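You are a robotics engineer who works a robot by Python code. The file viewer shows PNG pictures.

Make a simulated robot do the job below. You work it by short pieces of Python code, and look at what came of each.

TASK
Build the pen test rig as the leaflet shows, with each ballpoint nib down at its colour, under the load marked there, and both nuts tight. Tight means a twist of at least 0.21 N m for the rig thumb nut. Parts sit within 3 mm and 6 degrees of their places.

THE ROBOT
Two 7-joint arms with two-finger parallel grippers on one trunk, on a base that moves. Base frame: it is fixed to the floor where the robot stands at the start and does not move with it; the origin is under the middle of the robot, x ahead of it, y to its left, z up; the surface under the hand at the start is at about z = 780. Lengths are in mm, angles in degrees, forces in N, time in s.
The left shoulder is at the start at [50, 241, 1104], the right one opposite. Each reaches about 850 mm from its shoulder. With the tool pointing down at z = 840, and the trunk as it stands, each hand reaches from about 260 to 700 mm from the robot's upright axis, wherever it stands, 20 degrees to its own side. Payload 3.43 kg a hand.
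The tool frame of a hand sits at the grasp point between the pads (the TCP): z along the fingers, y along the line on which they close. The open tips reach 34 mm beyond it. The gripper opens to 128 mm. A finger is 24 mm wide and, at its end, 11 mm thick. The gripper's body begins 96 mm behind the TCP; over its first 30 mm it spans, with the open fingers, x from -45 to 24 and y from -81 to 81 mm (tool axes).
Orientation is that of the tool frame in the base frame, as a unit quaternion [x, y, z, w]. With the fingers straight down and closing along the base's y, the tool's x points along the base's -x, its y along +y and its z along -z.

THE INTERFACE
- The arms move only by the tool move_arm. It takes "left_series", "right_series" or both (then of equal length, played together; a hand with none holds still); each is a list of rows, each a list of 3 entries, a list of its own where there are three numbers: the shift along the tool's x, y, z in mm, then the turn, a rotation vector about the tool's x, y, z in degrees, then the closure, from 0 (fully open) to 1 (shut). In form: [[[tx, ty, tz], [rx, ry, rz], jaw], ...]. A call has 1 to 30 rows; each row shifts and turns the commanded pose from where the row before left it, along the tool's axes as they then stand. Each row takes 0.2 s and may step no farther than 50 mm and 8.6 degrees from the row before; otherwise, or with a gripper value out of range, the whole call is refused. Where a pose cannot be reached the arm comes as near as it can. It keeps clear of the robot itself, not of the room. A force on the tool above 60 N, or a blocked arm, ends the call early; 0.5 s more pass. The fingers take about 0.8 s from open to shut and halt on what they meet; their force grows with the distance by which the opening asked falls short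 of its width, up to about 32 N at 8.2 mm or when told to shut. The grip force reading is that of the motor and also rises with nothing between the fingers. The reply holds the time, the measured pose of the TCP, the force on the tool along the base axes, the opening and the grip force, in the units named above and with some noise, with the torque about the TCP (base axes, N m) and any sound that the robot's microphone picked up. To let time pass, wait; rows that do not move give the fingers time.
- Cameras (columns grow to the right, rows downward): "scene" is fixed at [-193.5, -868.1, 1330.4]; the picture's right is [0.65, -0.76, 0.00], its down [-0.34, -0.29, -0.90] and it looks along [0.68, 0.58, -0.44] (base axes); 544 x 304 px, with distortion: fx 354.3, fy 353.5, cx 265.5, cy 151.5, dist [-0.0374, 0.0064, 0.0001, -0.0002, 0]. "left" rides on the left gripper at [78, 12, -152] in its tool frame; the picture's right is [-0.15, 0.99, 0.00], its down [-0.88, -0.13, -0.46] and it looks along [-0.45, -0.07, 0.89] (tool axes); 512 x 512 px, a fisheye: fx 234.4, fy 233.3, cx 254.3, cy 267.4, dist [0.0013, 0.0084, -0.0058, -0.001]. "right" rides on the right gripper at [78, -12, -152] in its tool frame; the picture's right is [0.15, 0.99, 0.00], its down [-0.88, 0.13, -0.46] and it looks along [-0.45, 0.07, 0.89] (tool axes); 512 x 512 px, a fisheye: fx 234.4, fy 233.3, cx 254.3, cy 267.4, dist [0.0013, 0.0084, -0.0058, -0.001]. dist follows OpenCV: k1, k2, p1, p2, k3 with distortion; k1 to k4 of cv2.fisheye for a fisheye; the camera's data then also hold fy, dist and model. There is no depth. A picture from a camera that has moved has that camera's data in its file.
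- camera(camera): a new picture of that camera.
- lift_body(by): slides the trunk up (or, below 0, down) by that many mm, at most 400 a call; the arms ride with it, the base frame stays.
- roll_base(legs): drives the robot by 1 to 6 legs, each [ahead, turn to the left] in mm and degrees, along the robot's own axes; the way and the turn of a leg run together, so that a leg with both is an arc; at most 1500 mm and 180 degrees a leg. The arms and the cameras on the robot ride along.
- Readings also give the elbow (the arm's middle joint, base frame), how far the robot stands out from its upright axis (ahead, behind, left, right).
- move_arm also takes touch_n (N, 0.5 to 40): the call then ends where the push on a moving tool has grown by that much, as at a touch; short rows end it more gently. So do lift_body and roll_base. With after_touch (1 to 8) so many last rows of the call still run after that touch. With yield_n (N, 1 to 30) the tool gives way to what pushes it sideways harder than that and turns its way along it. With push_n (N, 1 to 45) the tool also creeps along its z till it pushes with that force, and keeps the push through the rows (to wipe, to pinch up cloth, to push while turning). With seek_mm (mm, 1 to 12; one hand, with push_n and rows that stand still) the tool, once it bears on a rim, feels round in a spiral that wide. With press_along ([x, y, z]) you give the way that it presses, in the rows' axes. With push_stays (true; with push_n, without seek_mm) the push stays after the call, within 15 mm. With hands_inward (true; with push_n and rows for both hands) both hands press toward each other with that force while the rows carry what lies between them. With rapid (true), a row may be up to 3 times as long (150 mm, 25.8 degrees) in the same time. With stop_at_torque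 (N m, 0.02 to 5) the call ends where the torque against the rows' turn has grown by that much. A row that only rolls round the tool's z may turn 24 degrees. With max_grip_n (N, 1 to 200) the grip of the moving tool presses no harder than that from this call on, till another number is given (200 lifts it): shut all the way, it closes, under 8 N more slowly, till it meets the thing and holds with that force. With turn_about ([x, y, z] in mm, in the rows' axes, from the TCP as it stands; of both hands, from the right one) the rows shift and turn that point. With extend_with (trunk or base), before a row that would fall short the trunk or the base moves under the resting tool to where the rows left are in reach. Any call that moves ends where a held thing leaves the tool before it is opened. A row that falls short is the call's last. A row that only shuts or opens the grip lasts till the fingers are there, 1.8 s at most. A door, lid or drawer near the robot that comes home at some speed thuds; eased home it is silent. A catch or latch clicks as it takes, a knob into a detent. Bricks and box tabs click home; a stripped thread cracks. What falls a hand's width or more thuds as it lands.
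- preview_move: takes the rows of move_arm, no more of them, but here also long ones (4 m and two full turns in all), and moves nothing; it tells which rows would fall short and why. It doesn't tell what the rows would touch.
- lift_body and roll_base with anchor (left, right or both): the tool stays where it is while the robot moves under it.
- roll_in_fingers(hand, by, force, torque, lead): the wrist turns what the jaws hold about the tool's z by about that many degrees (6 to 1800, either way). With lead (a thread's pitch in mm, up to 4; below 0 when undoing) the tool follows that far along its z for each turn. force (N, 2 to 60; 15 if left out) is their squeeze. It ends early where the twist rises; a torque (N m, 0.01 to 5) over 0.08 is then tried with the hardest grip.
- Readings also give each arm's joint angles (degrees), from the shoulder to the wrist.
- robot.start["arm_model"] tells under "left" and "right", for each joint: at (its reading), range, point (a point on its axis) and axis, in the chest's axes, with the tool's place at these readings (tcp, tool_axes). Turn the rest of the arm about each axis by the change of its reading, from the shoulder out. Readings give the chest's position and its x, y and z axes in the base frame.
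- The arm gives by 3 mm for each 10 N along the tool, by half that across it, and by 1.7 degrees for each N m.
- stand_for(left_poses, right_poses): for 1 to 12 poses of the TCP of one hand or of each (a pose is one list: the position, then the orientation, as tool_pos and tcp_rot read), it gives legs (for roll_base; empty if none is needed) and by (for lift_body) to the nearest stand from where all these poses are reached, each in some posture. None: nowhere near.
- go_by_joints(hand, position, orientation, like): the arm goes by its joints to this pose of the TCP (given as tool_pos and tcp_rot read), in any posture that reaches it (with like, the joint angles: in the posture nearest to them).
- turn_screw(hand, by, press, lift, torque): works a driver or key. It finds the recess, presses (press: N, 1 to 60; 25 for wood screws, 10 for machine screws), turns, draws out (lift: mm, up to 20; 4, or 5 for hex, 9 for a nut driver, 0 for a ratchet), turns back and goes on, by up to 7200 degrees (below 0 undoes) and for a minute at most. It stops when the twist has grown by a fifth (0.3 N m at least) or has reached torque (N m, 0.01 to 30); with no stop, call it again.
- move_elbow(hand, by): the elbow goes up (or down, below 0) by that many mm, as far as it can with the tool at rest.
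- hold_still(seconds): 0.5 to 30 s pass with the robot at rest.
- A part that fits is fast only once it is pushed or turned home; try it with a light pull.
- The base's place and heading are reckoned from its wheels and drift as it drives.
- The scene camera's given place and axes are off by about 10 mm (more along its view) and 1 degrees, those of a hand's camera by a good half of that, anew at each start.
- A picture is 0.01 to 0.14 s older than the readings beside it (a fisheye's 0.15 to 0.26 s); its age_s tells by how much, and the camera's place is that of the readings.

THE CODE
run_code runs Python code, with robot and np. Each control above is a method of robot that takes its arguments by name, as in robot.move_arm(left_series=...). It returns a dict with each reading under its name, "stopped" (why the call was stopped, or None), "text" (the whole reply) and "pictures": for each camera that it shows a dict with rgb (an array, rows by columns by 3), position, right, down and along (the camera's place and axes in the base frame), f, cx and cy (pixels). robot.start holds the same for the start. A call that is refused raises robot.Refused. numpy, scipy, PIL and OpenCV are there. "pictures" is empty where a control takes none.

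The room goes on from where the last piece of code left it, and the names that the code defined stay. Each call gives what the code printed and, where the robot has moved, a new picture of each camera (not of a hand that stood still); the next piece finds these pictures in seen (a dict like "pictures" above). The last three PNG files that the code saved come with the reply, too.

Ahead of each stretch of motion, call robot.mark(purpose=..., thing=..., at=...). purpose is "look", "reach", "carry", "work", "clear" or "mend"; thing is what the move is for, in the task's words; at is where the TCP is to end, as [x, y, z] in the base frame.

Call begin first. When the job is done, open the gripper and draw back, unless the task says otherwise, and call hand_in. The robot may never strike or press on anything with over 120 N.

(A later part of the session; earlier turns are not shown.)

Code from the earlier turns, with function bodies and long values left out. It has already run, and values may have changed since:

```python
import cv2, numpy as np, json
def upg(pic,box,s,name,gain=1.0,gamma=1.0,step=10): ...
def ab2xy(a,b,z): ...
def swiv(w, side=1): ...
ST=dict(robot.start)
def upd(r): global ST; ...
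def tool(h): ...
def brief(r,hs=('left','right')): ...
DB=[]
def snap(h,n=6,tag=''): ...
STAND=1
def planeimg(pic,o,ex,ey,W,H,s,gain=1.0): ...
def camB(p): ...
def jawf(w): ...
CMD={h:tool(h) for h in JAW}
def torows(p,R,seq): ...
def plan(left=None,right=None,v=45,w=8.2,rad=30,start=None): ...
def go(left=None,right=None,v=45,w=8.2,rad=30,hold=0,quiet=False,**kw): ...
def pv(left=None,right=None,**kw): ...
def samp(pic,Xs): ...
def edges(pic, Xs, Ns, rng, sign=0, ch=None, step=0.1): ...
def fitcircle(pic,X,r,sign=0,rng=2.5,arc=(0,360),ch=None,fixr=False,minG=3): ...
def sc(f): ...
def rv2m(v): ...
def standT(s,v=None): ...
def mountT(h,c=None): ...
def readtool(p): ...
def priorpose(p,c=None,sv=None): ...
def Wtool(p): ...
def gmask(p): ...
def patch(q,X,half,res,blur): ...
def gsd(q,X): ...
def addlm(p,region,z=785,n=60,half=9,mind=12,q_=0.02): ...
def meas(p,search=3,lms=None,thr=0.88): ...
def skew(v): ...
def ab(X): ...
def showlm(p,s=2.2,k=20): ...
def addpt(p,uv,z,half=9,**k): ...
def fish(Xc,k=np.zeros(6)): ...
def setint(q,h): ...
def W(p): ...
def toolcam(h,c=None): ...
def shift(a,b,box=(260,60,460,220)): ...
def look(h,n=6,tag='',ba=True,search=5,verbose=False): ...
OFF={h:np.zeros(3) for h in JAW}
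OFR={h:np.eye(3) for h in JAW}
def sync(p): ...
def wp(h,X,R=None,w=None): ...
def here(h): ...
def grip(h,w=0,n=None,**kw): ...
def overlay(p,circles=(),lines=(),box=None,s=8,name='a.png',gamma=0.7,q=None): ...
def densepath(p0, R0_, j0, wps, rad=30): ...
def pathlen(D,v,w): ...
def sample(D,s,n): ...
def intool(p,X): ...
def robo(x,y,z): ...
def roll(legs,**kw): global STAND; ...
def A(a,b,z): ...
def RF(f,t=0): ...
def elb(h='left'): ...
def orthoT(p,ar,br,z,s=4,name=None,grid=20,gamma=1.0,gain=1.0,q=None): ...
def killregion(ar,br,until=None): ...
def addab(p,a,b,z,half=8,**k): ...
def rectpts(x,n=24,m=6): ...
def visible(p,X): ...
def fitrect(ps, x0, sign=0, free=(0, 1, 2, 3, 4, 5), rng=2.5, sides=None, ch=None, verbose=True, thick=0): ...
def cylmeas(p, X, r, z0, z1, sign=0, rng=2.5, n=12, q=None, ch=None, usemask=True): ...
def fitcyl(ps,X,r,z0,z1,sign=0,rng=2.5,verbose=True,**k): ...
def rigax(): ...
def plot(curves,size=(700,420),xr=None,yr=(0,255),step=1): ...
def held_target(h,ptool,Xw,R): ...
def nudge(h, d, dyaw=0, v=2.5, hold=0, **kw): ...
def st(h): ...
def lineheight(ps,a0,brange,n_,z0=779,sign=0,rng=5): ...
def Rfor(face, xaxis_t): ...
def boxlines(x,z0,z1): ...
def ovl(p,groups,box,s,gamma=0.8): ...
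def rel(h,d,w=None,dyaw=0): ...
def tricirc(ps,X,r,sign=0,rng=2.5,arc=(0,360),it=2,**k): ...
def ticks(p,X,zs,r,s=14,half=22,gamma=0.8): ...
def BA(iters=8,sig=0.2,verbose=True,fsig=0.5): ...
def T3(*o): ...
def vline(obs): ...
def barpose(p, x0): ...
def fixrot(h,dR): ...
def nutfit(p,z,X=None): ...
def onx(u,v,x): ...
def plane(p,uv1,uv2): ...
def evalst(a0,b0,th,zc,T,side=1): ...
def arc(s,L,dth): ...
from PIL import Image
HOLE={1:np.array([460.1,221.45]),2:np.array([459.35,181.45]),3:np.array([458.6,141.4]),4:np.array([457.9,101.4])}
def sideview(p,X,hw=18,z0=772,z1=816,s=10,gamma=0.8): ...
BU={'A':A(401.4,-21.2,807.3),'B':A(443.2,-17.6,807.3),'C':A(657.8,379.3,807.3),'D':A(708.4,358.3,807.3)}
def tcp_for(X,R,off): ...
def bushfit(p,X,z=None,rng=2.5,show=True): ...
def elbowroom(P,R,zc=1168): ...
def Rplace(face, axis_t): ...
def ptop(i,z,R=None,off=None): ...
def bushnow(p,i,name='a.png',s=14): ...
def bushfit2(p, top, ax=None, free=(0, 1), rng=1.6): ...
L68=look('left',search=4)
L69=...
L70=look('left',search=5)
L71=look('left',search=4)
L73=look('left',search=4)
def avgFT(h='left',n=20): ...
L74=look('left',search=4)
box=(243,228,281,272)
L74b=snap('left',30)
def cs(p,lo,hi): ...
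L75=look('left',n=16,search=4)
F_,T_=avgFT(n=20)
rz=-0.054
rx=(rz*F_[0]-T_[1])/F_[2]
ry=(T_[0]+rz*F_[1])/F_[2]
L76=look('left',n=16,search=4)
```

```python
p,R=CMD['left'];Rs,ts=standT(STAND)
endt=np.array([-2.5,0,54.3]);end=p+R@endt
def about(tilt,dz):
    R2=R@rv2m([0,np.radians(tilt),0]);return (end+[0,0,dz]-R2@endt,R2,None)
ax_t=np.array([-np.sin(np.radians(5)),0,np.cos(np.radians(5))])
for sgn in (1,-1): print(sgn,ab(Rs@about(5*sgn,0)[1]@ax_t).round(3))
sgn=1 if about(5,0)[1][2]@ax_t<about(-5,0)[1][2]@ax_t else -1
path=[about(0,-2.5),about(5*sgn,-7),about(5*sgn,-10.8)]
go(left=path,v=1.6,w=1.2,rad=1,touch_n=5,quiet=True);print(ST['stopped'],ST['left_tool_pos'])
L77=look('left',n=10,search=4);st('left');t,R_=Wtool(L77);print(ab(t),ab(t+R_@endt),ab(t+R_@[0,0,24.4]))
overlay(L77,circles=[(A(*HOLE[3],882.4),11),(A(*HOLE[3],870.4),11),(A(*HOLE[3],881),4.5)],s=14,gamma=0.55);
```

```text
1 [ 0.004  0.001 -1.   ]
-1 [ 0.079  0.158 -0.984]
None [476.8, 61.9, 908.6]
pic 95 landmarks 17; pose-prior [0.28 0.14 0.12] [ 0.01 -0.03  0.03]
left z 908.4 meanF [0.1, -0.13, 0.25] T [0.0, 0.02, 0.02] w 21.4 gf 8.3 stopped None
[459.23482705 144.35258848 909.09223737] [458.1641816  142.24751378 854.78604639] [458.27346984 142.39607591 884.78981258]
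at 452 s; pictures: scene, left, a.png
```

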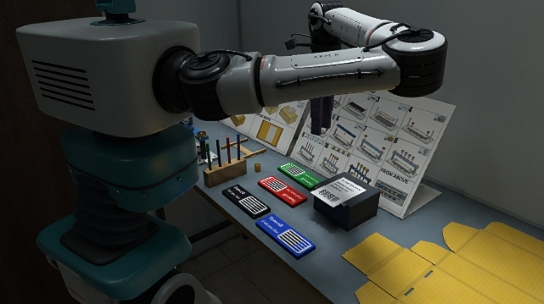

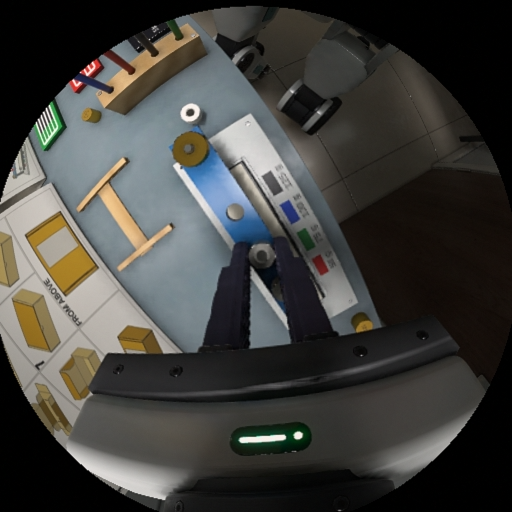

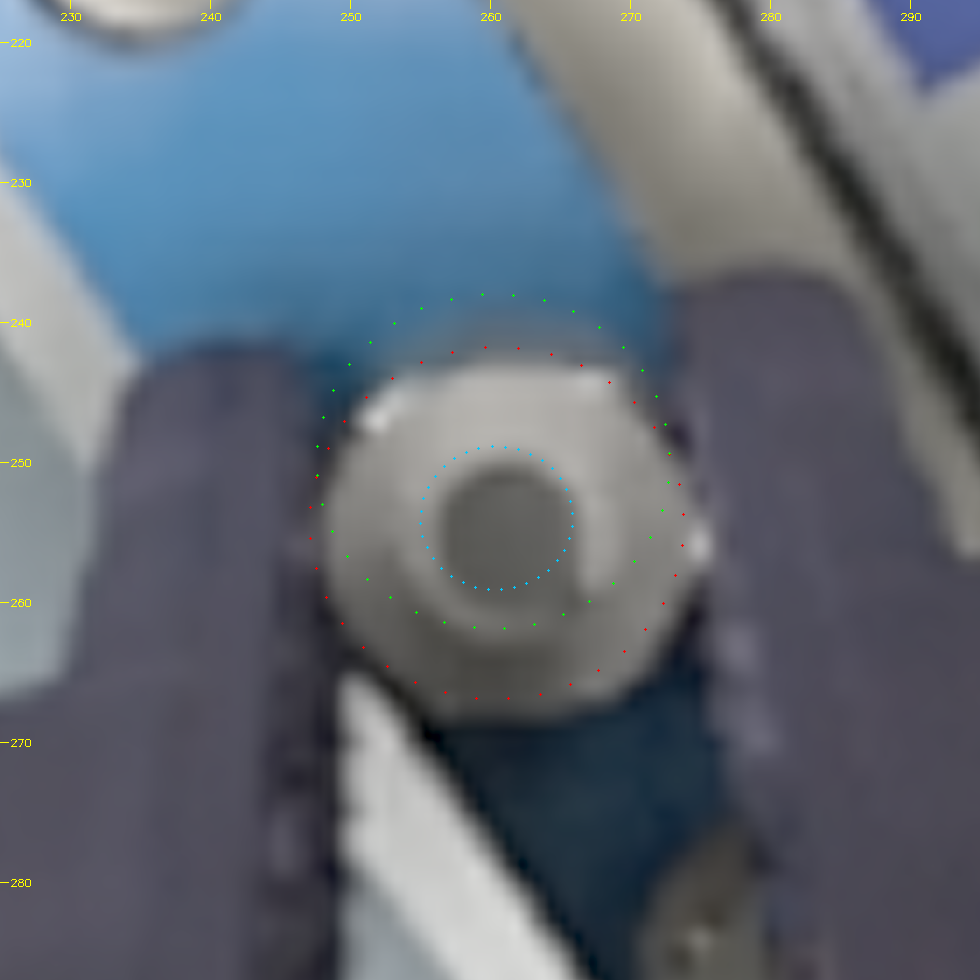

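```python
robot.mark(purpose='clear',thing='guide bush',at=list(rel('left',(0,0,25))[0]))
grip('left',31)
L78=look('left',n=8,search=4)
f,g=bushfit(L78,A(*HOLE[3],882.4),rng=1.5)
overlay(L78,circles=[(A(*HOLE[3],882.4),11),(A(*HOLE[3],870.4),11),(A(*HOLE[3],881),4.5)],s=14,gamma=0.55);
```

```text
t 453.3 stopped None | 
 left pos [476.8, 61.8, 908.4] F [-0.6, 0.7, -0.2] T [0.01, -0.04, 0.0] w 31.1 gf 0.0 q [77.4, 50.4, -78.4, 112.1, 88.2, -93.3, 107.0] el [286.7, 302.2, 1121.4]
 left joints allow a turn about the tool's z of: [280.0, -60.0] base [103.9, -198.9, 8.7] chest z 1164.6
pic 96 landmarks 17; pose-prior [0.3  0.14 0.12] [ 0.02 -0.03  0.02]
flange [458.05 141.39 882.4 ] d 22.11 rms 0.17 tool [ 0.81 -0.25 26.88] | bore [457.58 140.84 882.4 ] d 9.48
at 454 s; pictures: scene, left, a.png
```

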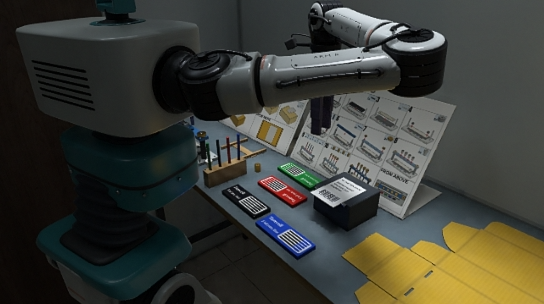

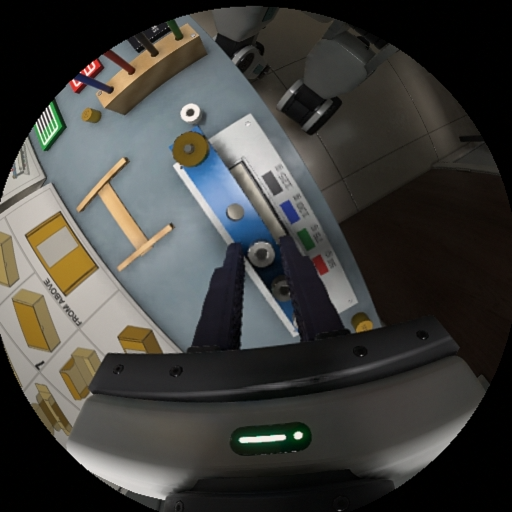

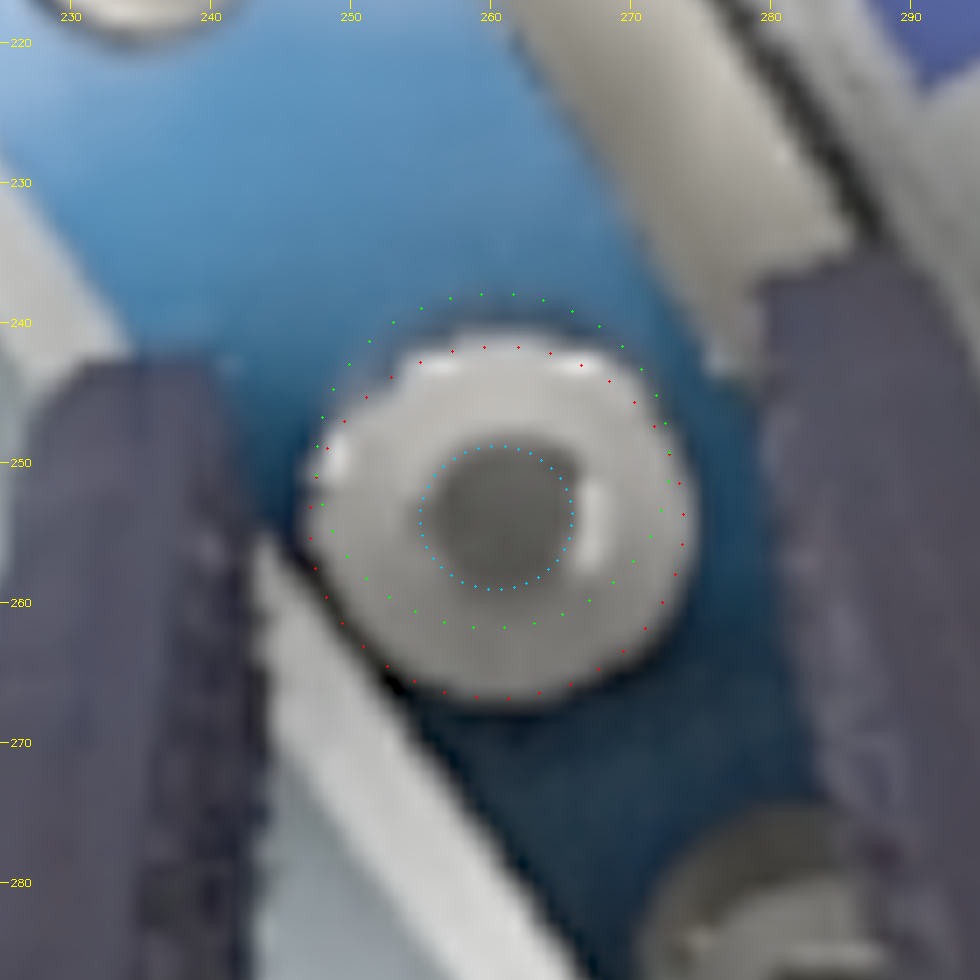

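```python
killregion((440,480),(125,158),until=len(DB)-1);killregion((385,460),(-35,-5),until=len(DB)-1)
RB=RF(60,10);PB=tcp_for(BU['B']-[0,0,4.2],RB,[0,0,31.4])
OFF['left']=np.array([-0.3,-0.8,0.]);OFR['left']=np.eye(3)
path=[rel('left',(0,0,30),32),wp('left',PB+A(0,12,105),RF(60,8),33),wp('left',PB+[0,0,70],RB,33),wp('left',PB+[0,0,22],RB,33)]
pv(left=path)
robot.mark(purpose='reach',thing='guide bush',at=list(wp('left',PB)[0]))
go(left=path,v=30,rad=15);elb()
L79=look('left',search=5);sync(L79)
X=bushfit2(L79,BU['B'])
overlay(L79,circles=[(X,11),(X-[0,0,12],11),(X-[0,0,30],7),(X-[0,0,1.5],4.5)],s=8,gamma=0.55);
```

```text
every row is in reach
left err [-1.23 -1.38 -0.42] [0.01 0.74 0.26] rows 10
t 456.3 stopped None | 
 left pos [429.6, -99.5, 856.5] F [0.0, 0.6, -0.6] T [0.05, 0.0, -0.04] w 33.3 gf 0.0 q [80.6, 18.1, -96.1, 118.1, 72.5, -94.3, 142.7] el [399.8, 171.7, 1111.2]
 left joints allow a turn about the tool's z of: [320.0, -40.0] base [103.9, -198.9, 8.7] chest z 1164.7
elbow ab [ 365.  239. 1111.]
pic 97 landmarks 7; pose-prior [ 0.19 -0.2  -0.37] [0.   0.01 0.01]
sync left tool ab [439.75 -23.92 856.98] off [-1.32 -2.39  0.06] [-0.05  0.76  0.26]
bush shift [-0.2   0.29] res [(-0.23, 21), (0.04, 5), (0.25, 5), (0.28, 22), (0.31, 60)] in tool [ 0.65  0.07 49.35]
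at 457 s; pictures: scene, left, a.png
```

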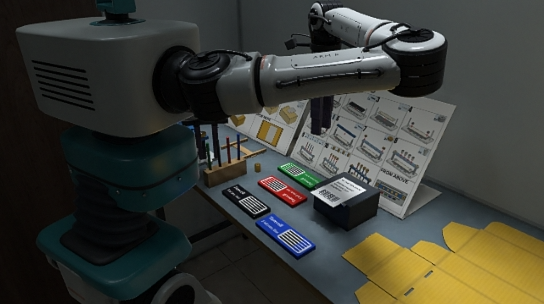

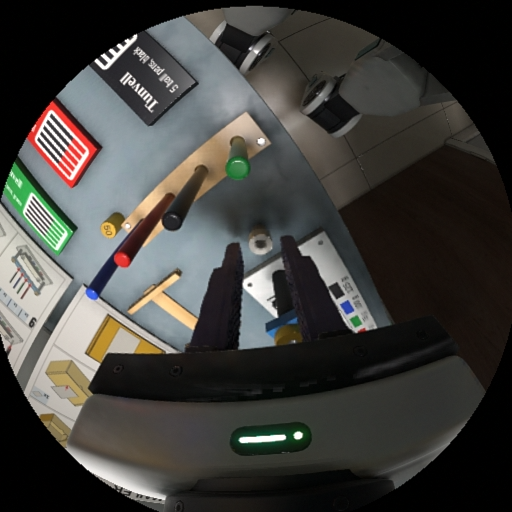

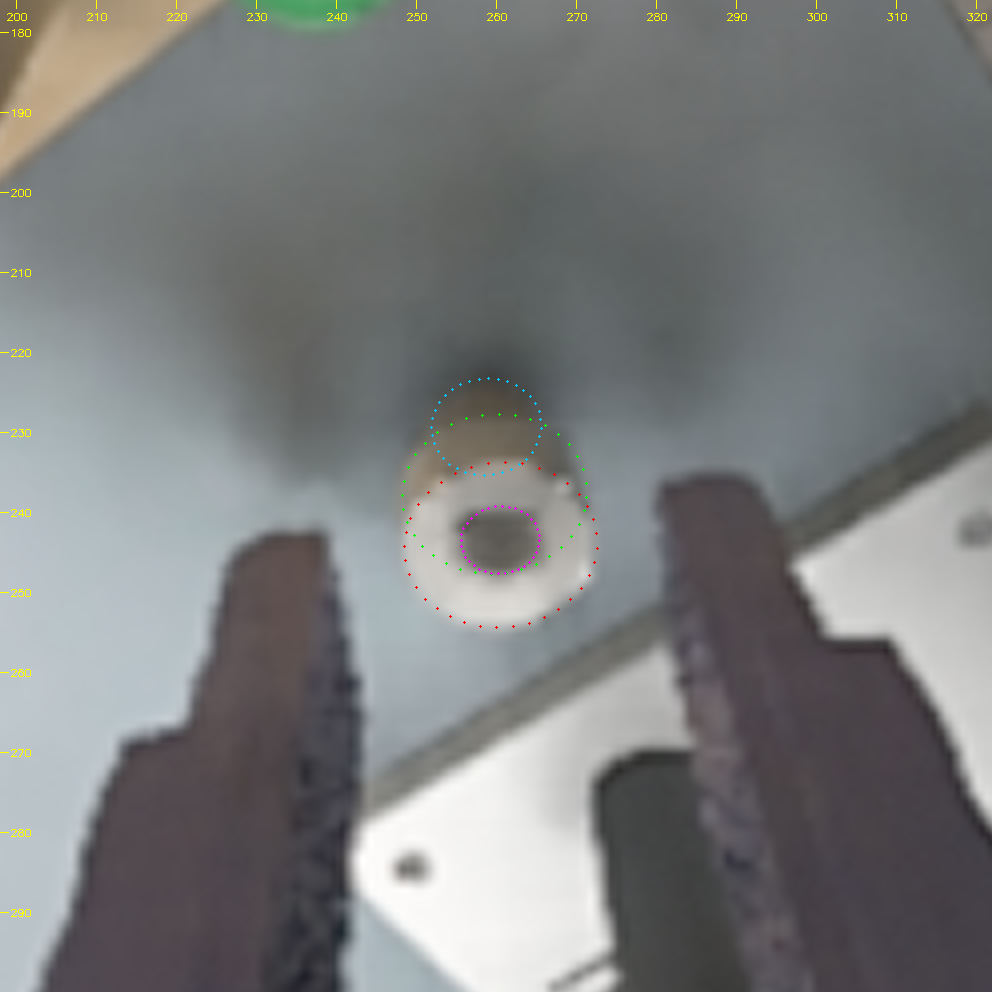

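```python
OFF['left']=np.array([-0.9,-1.8,0.]);OFR['left']=np.eye(3)
go(left=[wp('left',PB+A(0,0.2,12),RB,33),wp('left',PB+A(0,0.2,0),RB,33)],v=8,rad=5,touch_n=4,quiet=True);print(ST['stopped'],ST['left_tool_pos'])
L80=look('left',search=4);X=bushfit2(L80,BU['B'])
if abs(intool(L80,X)[1])<2.0 and abs(intool(L80,X)[0])<3.5 and not ST['stopped']:
    grip('left',0,16)
    L81=look('left',n=12,search=4);st('left');X=bushfit2(L81,X)
    overlay(L81,circles=[(X,11),(X-[0,0,12],11),(X-[0,0,30],7),(X-[0,0,1.5],4.5)],s=14,gamma=0.5);
```

```text
None [429.9, -97.3, 834.9]
pic 98 landmarks 6; pose-prior [ 0.22 -0.12  0.  ] [-0.    0.01  0.01]
bush shift [0.09 1.25] res [(-0.49, 21), (0.46, 5), (0.46, 5), (0.07, 27), (-0.04, 59)] in tool [-1.04 -0.22 27.8 ]
t 459.9 stopped None | 
 left pos [431.6, -98.7, 834.4] F [0.4, 0.6, -1.4] T [-0.01, -0.02, 0.0] w 21.0 gf 15.5 q [78.5, 18.3, -98.1, 116.8, 69.4, -92.5, 141.9] el [396.7, 166.7, 1098.3]
 left joints allow a turn about the tool's z of: [320.0, -40.0] base [103.9, -198.9, 8.7] chest z 1164.7
pic 99 landmarks 7; pose-prior [-0.36  0.59  0.71] [ 0.06  0.02 -0.05]
left z 834.4 meanF [-0.14, 0.23, -0.12] T [-0.01, 0.02, -0.02] w 20.9 gf 15.8 stopped None
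bush shift [ 0.86 -0.34] res [(-0.38, 21), (0.52, 5), (0.14, 5), (0.16, 26), (-0.02, 60)] in tool [-1.23 -0.15 28.27]
at 460 s; pictures: scene, left, a.png
```

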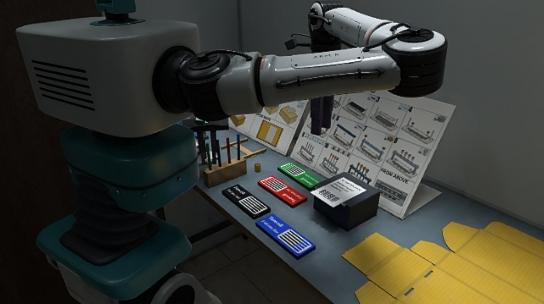

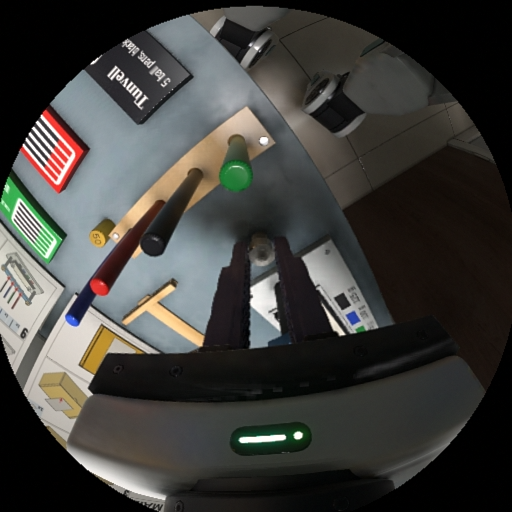

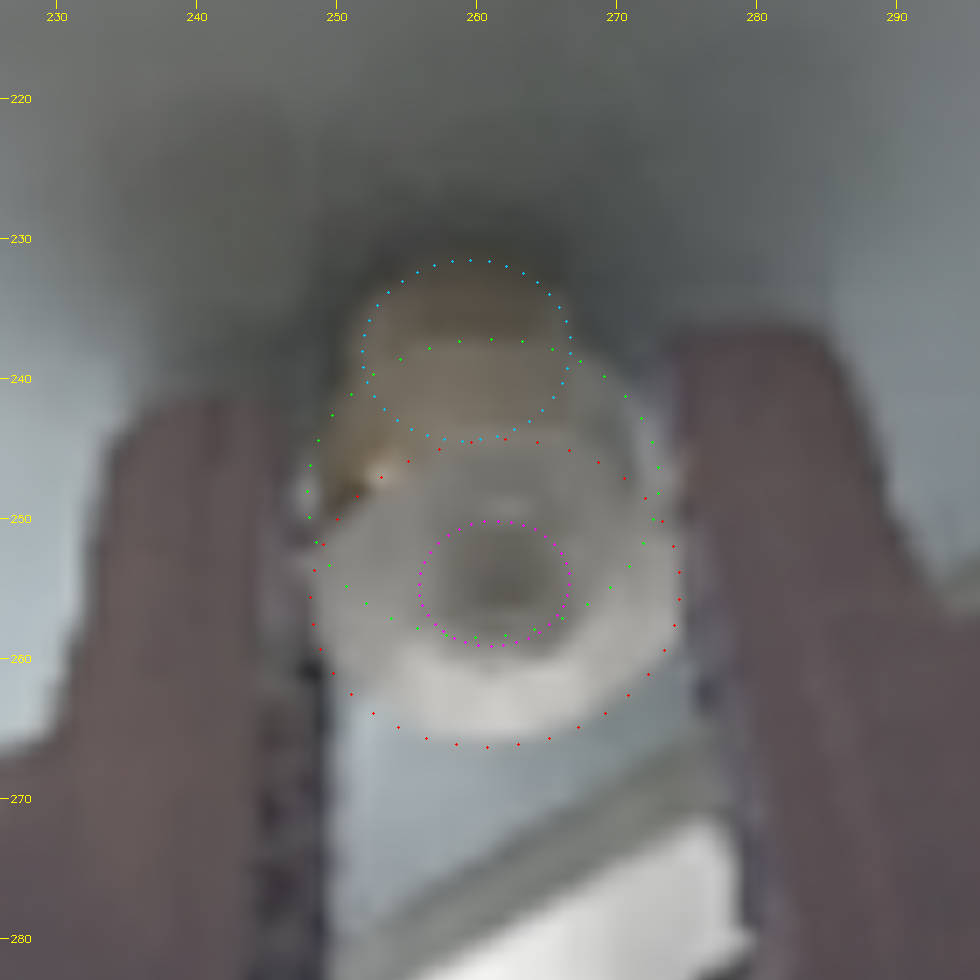

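```python
t,R=Wtool(L81);print(ab(t),ab(Wtool(L80)[0]))
cam_t=mountT('left')[0];b0=intool(L81,X);BT=cam_t+(b0-cam_t)*(1-0.7/178);print(BT);BAX=R.T@np.array([0,0,-1.]);RP=Rplace(65,BAX)
OFF['left']=np.array([-0.4,-1.8,0.]);OFR['left']=np.eye(3)
path=[wp('left',PB+A(0,-2,75),RB),wp('left',PB+A(3,25,118),RB),wp('left',ptop(4,926),RP),wp('left',ptop(4,903.8),RP)]
robot.mark(purpose='carry',thing='guide bush',at=list(wp('left',ptop(4,882.4))[0]))
go(left=path,v=25,rad=15);elb()
L82=look('left',n=10,search=5);sync(L82);b=bushnow(L82,4)
t,R=Wtool(L82);bushfit2(L82,t+R@BT,R@BAX,rng=1.0);print(L82['rgb'][226:270,258:262].mean((1,2)).round().astype(int))
```

```text
[441.34015728 -21.72554014 835.87824701] [440.55796351 -21.05082551 835.46192217]
[-0.91691954 -0.13349408 27.57389684]
left err [ 0.16  0.16 -2.04] [-0.04  0.52 -0.13] rows 11
t 463.0 stopped None | 
 left pos [466.1, 17.3, 928.8] F [-0.4, 0.3, 0.3] T [-0.01, 0.01, 0.0] w 20.9 gf 15.0 q [90.2, 39.3, -90.9, 120.4, 83.0, -95.7, 127.2] el [339.9, 266.7, 1166.9]
 left joints allow a turn about the tool's z of: [300.0, -40.0] base [103.9, -198.9, 8.7] chest z 1165.0
elbow ab [ 290.  323. 1167.]
pic 100 landmarks 20; pose-prior [ 0.42 -0.36  0.28] [-0.01 -0.01 -0.03]
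sync left tool ab [456.98  97.6  929.69] off [ 1.02 -0.78 -1.16] [-0.08  0.49 -0.19]
bottom [458.7  102.46 872.62] minus hole [0.8  1.06] lean [-0.47 -0.16]
bush shift [-0.21  0.04] res [(-0.51, 21), (0.23, 5), (0.42, 5), (-0.02, 27), (0.04, 60)] in tool [-0.87  0.07 27.57]
[ 22  17  60 161 174 133  74  32  35  38  39  44  54  55  56  58  59  61  67  45  25  24  25  26  21  15  12  12  11  11  10  14  25  44  67  88 104 107 106 110 133 130 123 121]
at 464 s; pictures: scene, left, a.png
```

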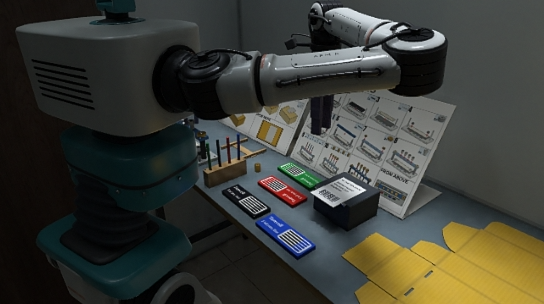

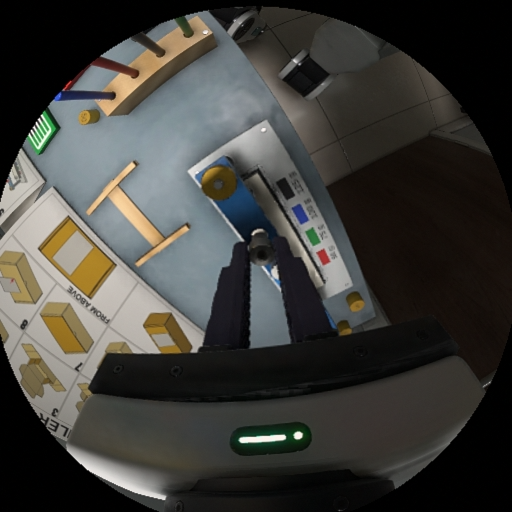

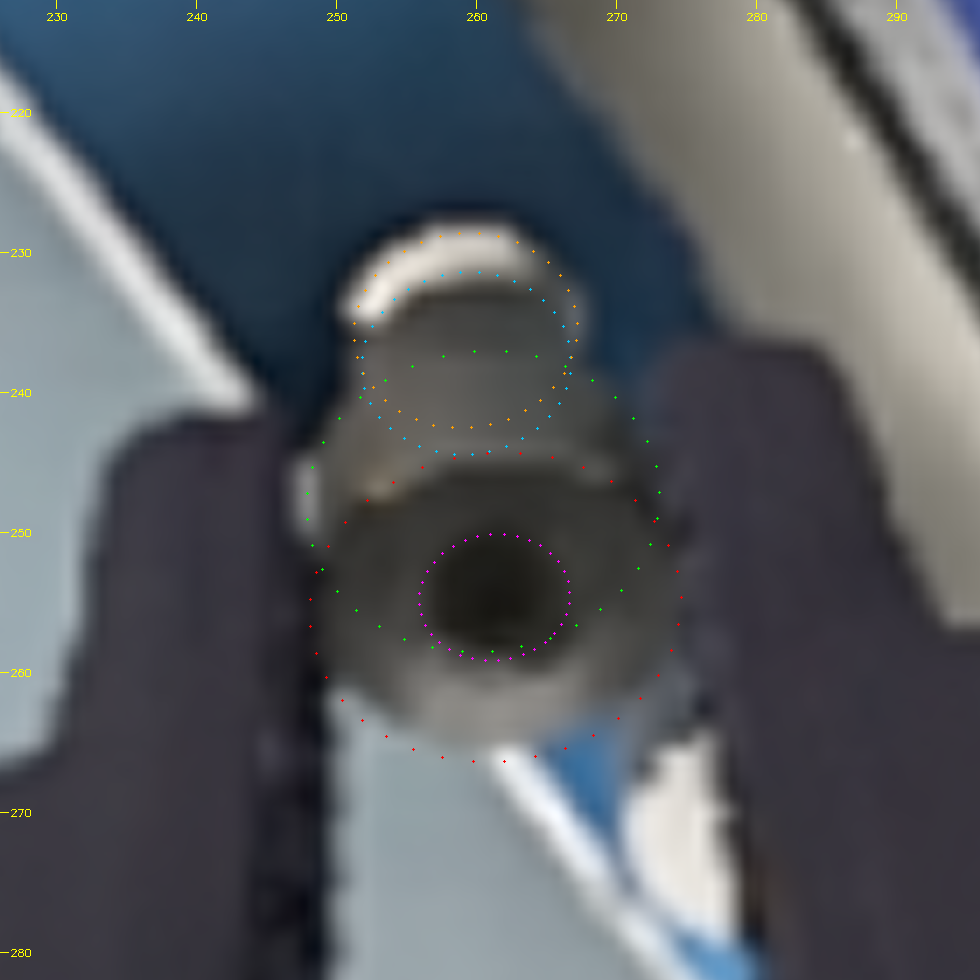

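```python
nudge('left',(-0.8,-0.9,-1.5),v=2.5,touch_n=3)
L83=look('left',n=10,search=4);sync(L83);st('left');b=bushnow(L83,4);print(L83['rgb'][226:270,258:262].mean((1,2)).round().astype(int))
```

```text
pic 101 landmarks 19; pose-prior [-0.09 -0.52  0.23] [-0.04  0.03 -0.02]
sync left tool ab [455.99  96.33 928.7 ] off [ 0.77 -1.08 -0.64] [-0.06  0.5  -0.17]
left z 928.5 meanF [-0.3, -0.35, -0.06] T [0.01, 0.03, 0.01] w 20.9 gf 14.9 stopped None
bottom [457.68 101.2  871.63] minus hole [-0.22 -0.2 ] lean [-0.49 -0.14]
[ 23  20  18  18  30  42  43  32  35  36  36  42  53  54  54  55  57  59  65  43  24  23  24  24  20  14  11  10  10  10  10  12  18  38  63  85 101 104 103 111 151 146 130 119]
at 465 s; pictures: scene, a.png
```

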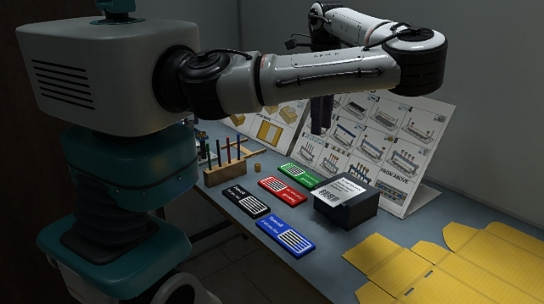

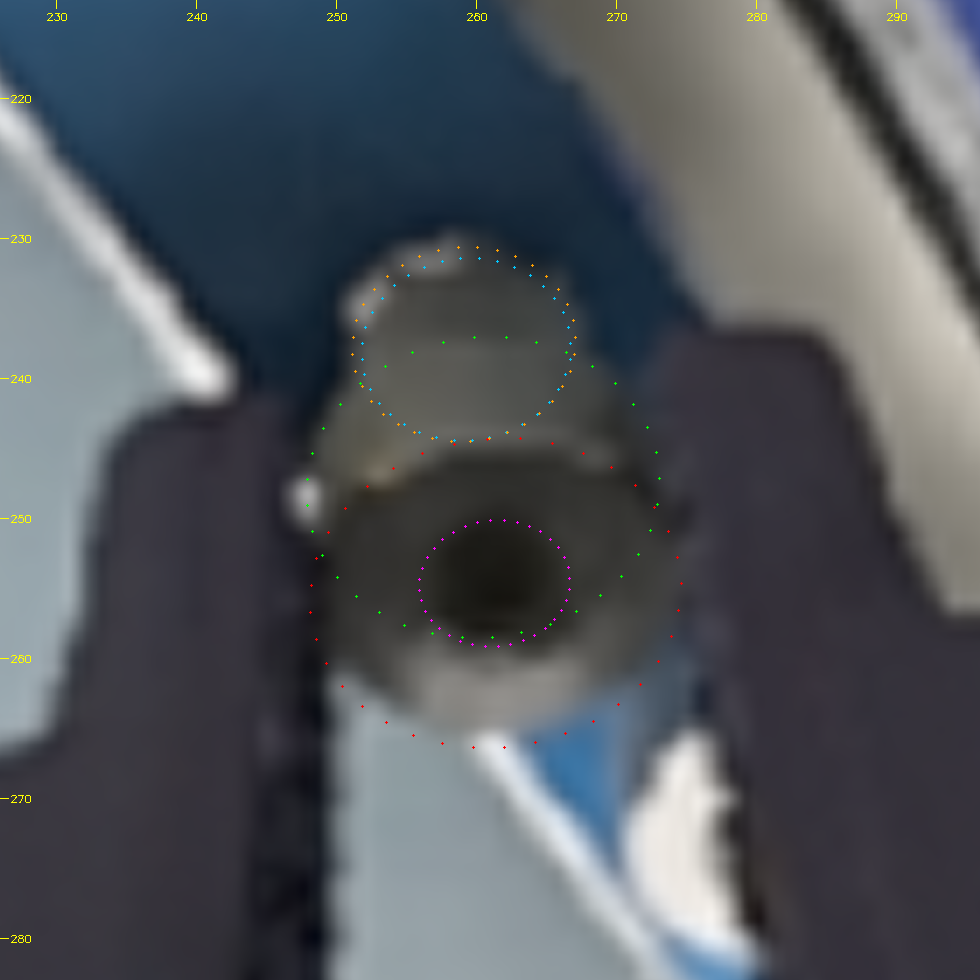

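```python
go(left=[rel('left',(0.1,0.0,-18.8))],v=2.0,touch_n=4,quiet=True);print(ST['stopped'])
L84=look('left',search=4);st('left');bushnow(L84,4);
```

```text
stopped in row 4 (left hand): the force on the tool changed by as much as was asked; the commanded pose now lies on the row's line, as far along as the tool got
pic 102 landmarks 20; pose-prior [-0.   -0.31  0.34] [-0.02  0.03 -0.03]
left z 925.2 meanF [0.16, -0.04, 0.63] T [-0.02, 0.0, 0.0] w 20.9 gf 14.7 stopped None
bottom [457.61 101.21 869.22] minus hole [-0.29 -0.19] lean [-0.51 -0.22]
at 466 s; pictures: scene, a.png
```

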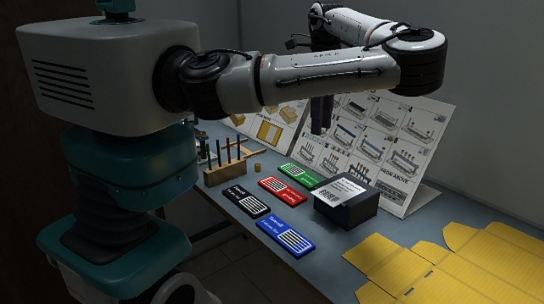

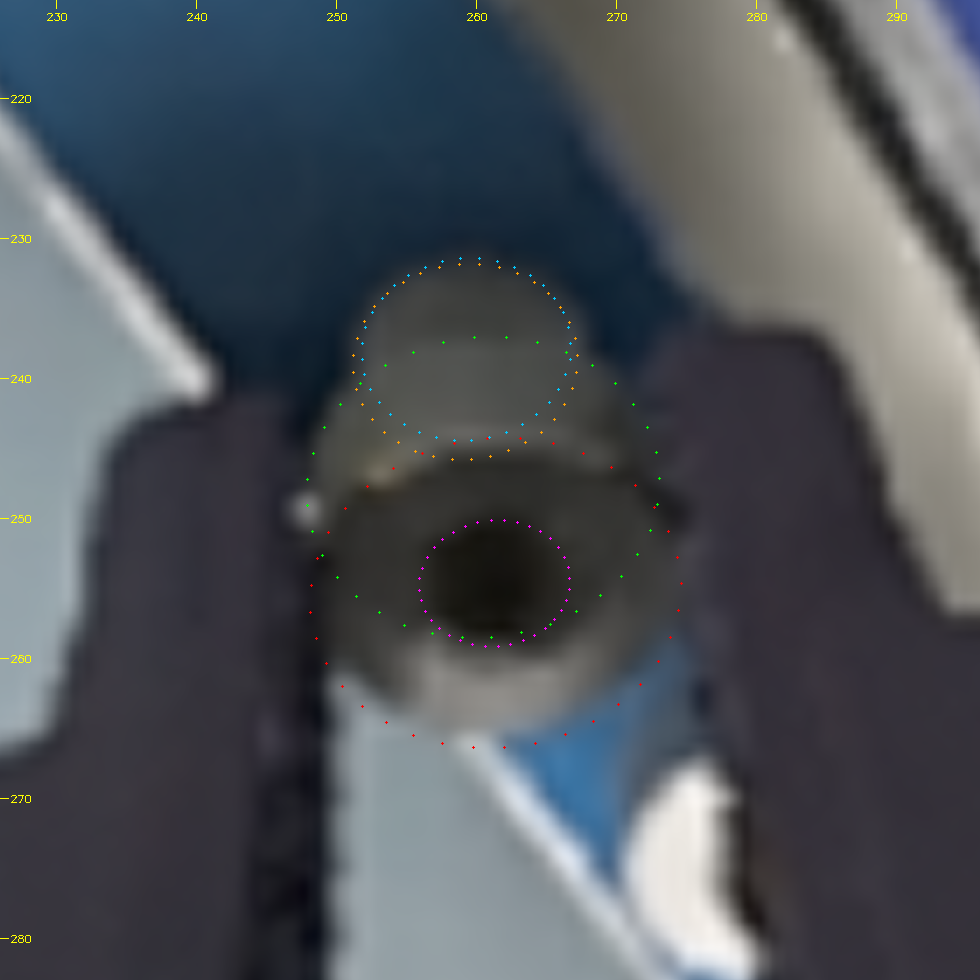

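```python
nudge('left',(0,0,-1.0),v=0.8,hold=2);st('left')
def contact(n=20,rz=-0.056,r0=(0,0)):
    F_,T_=avgFT(n=n);rx=(rz*F_[0]-T_[1])/F_[2];ry=(T_[0]+rz*F_[1])/F_[2];print('contact (a,b) from the axis',(ab(np.array([rx,ry,0]))[:2]*1000-r0).round(1))
t,R=Wtool(L84);r0=ab(R@(BT+30*BAX))[:2];print(r0)
contact(20,r0=r0)
```

```text
left z 925.8 meanF [0.1, 0.51, 2.4] T [0.0, -0.01, -0.01] w 20.9 gf 15.2 stopped None
[1.67040594 4.80170933]
F [-0.06  0.33  2.57] [0.16 0.24 0.21] T [0.0085 0.0025 0.002 ] [0.017 0.017 0.023] P [464.9  15.2 925.8] [0. 0. 0.] t 477.7
contact (a,b) from the axis [-0.6 -8.5]
at 478 s; pictures: scene
```

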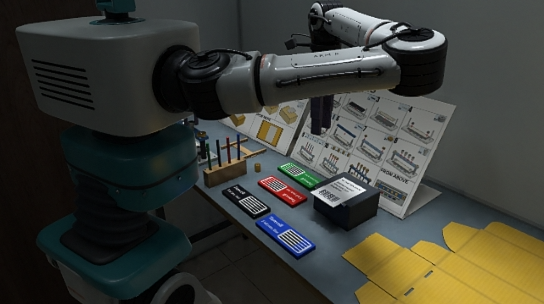

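```python
nudge('left',(0.15,0.8,0),v=0.4,hold=3);st('left')
if ST['left_mean force'][2]<1.2:
    go(left=[rel('left',(0,-0.1,-14.6))],v=2.0,touch_n=5,quiet=True);print(ST['stopped'])
L85=look('left',search=4);st('left');bushnow(L85,4);
```

```text
left z 925.4 meanF [-0.08, 0.03, 2.2] T [0.02, -0.01, 0.03] w 20.9 gf 15.2 stopped None
pic 103 landmarks 20; pose-prior [ 0.26 -0.12  0.93] [-0.03  0.    0.  ]
left z 925.4 meanF [-0.01, 0.18, 2.6] T [-0.02, -0.02, 0.0] w 20.9 gf 15.7 stopped None
bottom [457.63 101.08 869.16] minus hole [-0.27 -0.32] lean [-0.46 -0.14]
at 480 s; pictures: scene, a.png
```

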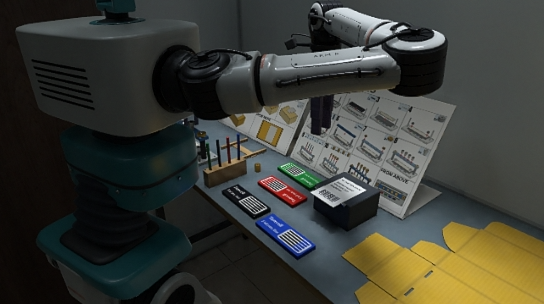

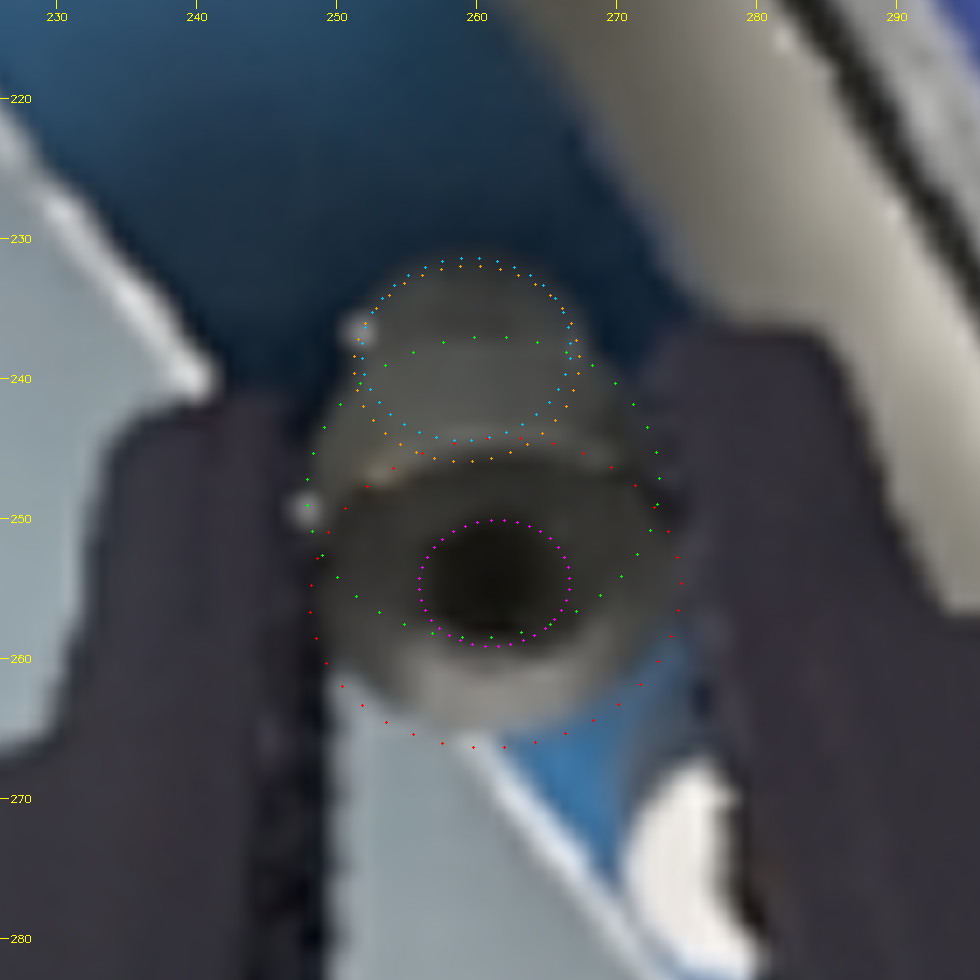

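```python
nudge('left',(0.15,0.8,0),v=0.4,hold=3);st('left');print(ST['left_tool_pos'])
if ST['left_mean force'][2]<1.2:
    go(left=[rel('left',(0,-0.2,-14.6))],v=2.0,touch_n=5,quiet=True);print(ST['stopped'])
L86=look('left',search=4);st('left');bushnow(L86,4);
```

```text
left z 924.1 meanF [-0.16, 0.36, -0.01] T [-0.01, -0.05, 0.01] w 20.9 gf 15.3 stopped None
[466.6, 16.8, 924.1]
None
pic 104 landmarks 17; pose-prior [-0.04  0.36  0.7 ] [0.   0.02 0.05]
left z 909.9 meanF [0.33, 0.14, -0.02] T [0.02, -0.02, -0.02] w 20.9 gf 15.2 stopped None
bottom [457.58 101.53 853.56] minus hole [-0.32  0.13] lean [-0.5 -0.1]
at 484 s; pictures: scene, left, a.png
```

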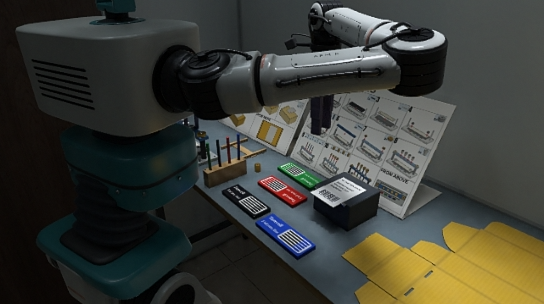

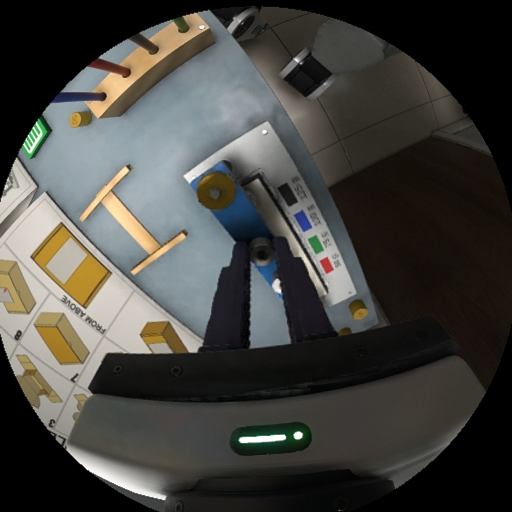

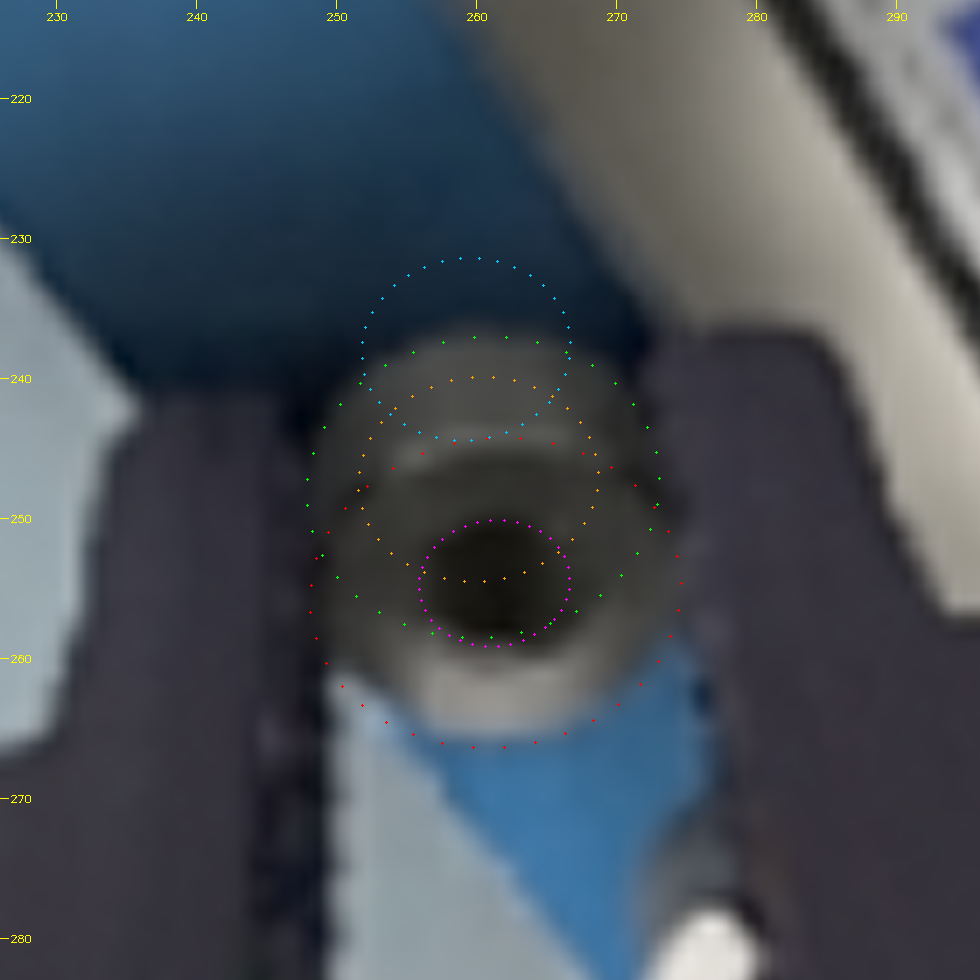

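```python
robot.mark(purpose='clear',thing='guide bush',at=list(rel('left',(0,0,25))[0]))
grip('left',31)
L87=look('left',n=8,search=4)
f,g=bushfit(L87,A(*HOLE[4],882.4),rng=1.5)
PEN={'green':A(399,-102,911),'black':A(431,-102,911),'red':A(464,-102,911),'blue':A(499,-102,911)}
rows=[]
for p in (L69,L79,L81):
    rows.append(np.hstack([sideview(p,X,hw=12,z0=815,z1=925,s=5,gamma=0.6) for X in PEN.values()]))
Image.fromarray(np.hstack(rows)).save('a.png')
upg(L81,(50,90,290,340),4,'b.png',gamma=0.7);
```

```text
t 484.6 stopped None | 
 left pos [465.5, 15.0, 910.0] F [-0.1, 0.5, -0.2] T [-0.04, 0.0, 0.03] w 31.5 gf 0.0 q [88.0, 39.2, -92.1, 120.5, 80.3, -94.3, 128.0] el [338.4, 259.7, 1153.0]
 left joints allow a turn about the tool's z of: [300.0, -40.0] base [103.9, -198.9, 8.7] chest z 1165.0
pic 105 landmarks 13; pose-prior [-0.    0.6   0.84] [0.03 0.   0.04]
flange [457.53 101.3  882.4 ] d 21.23 rms 0.23 tool [-0.29  0.05 29.07] | bore [457.94 101.05 882.4 ] d 10.71
at 485 s; pictures: scene, left, a.png, b.png
```

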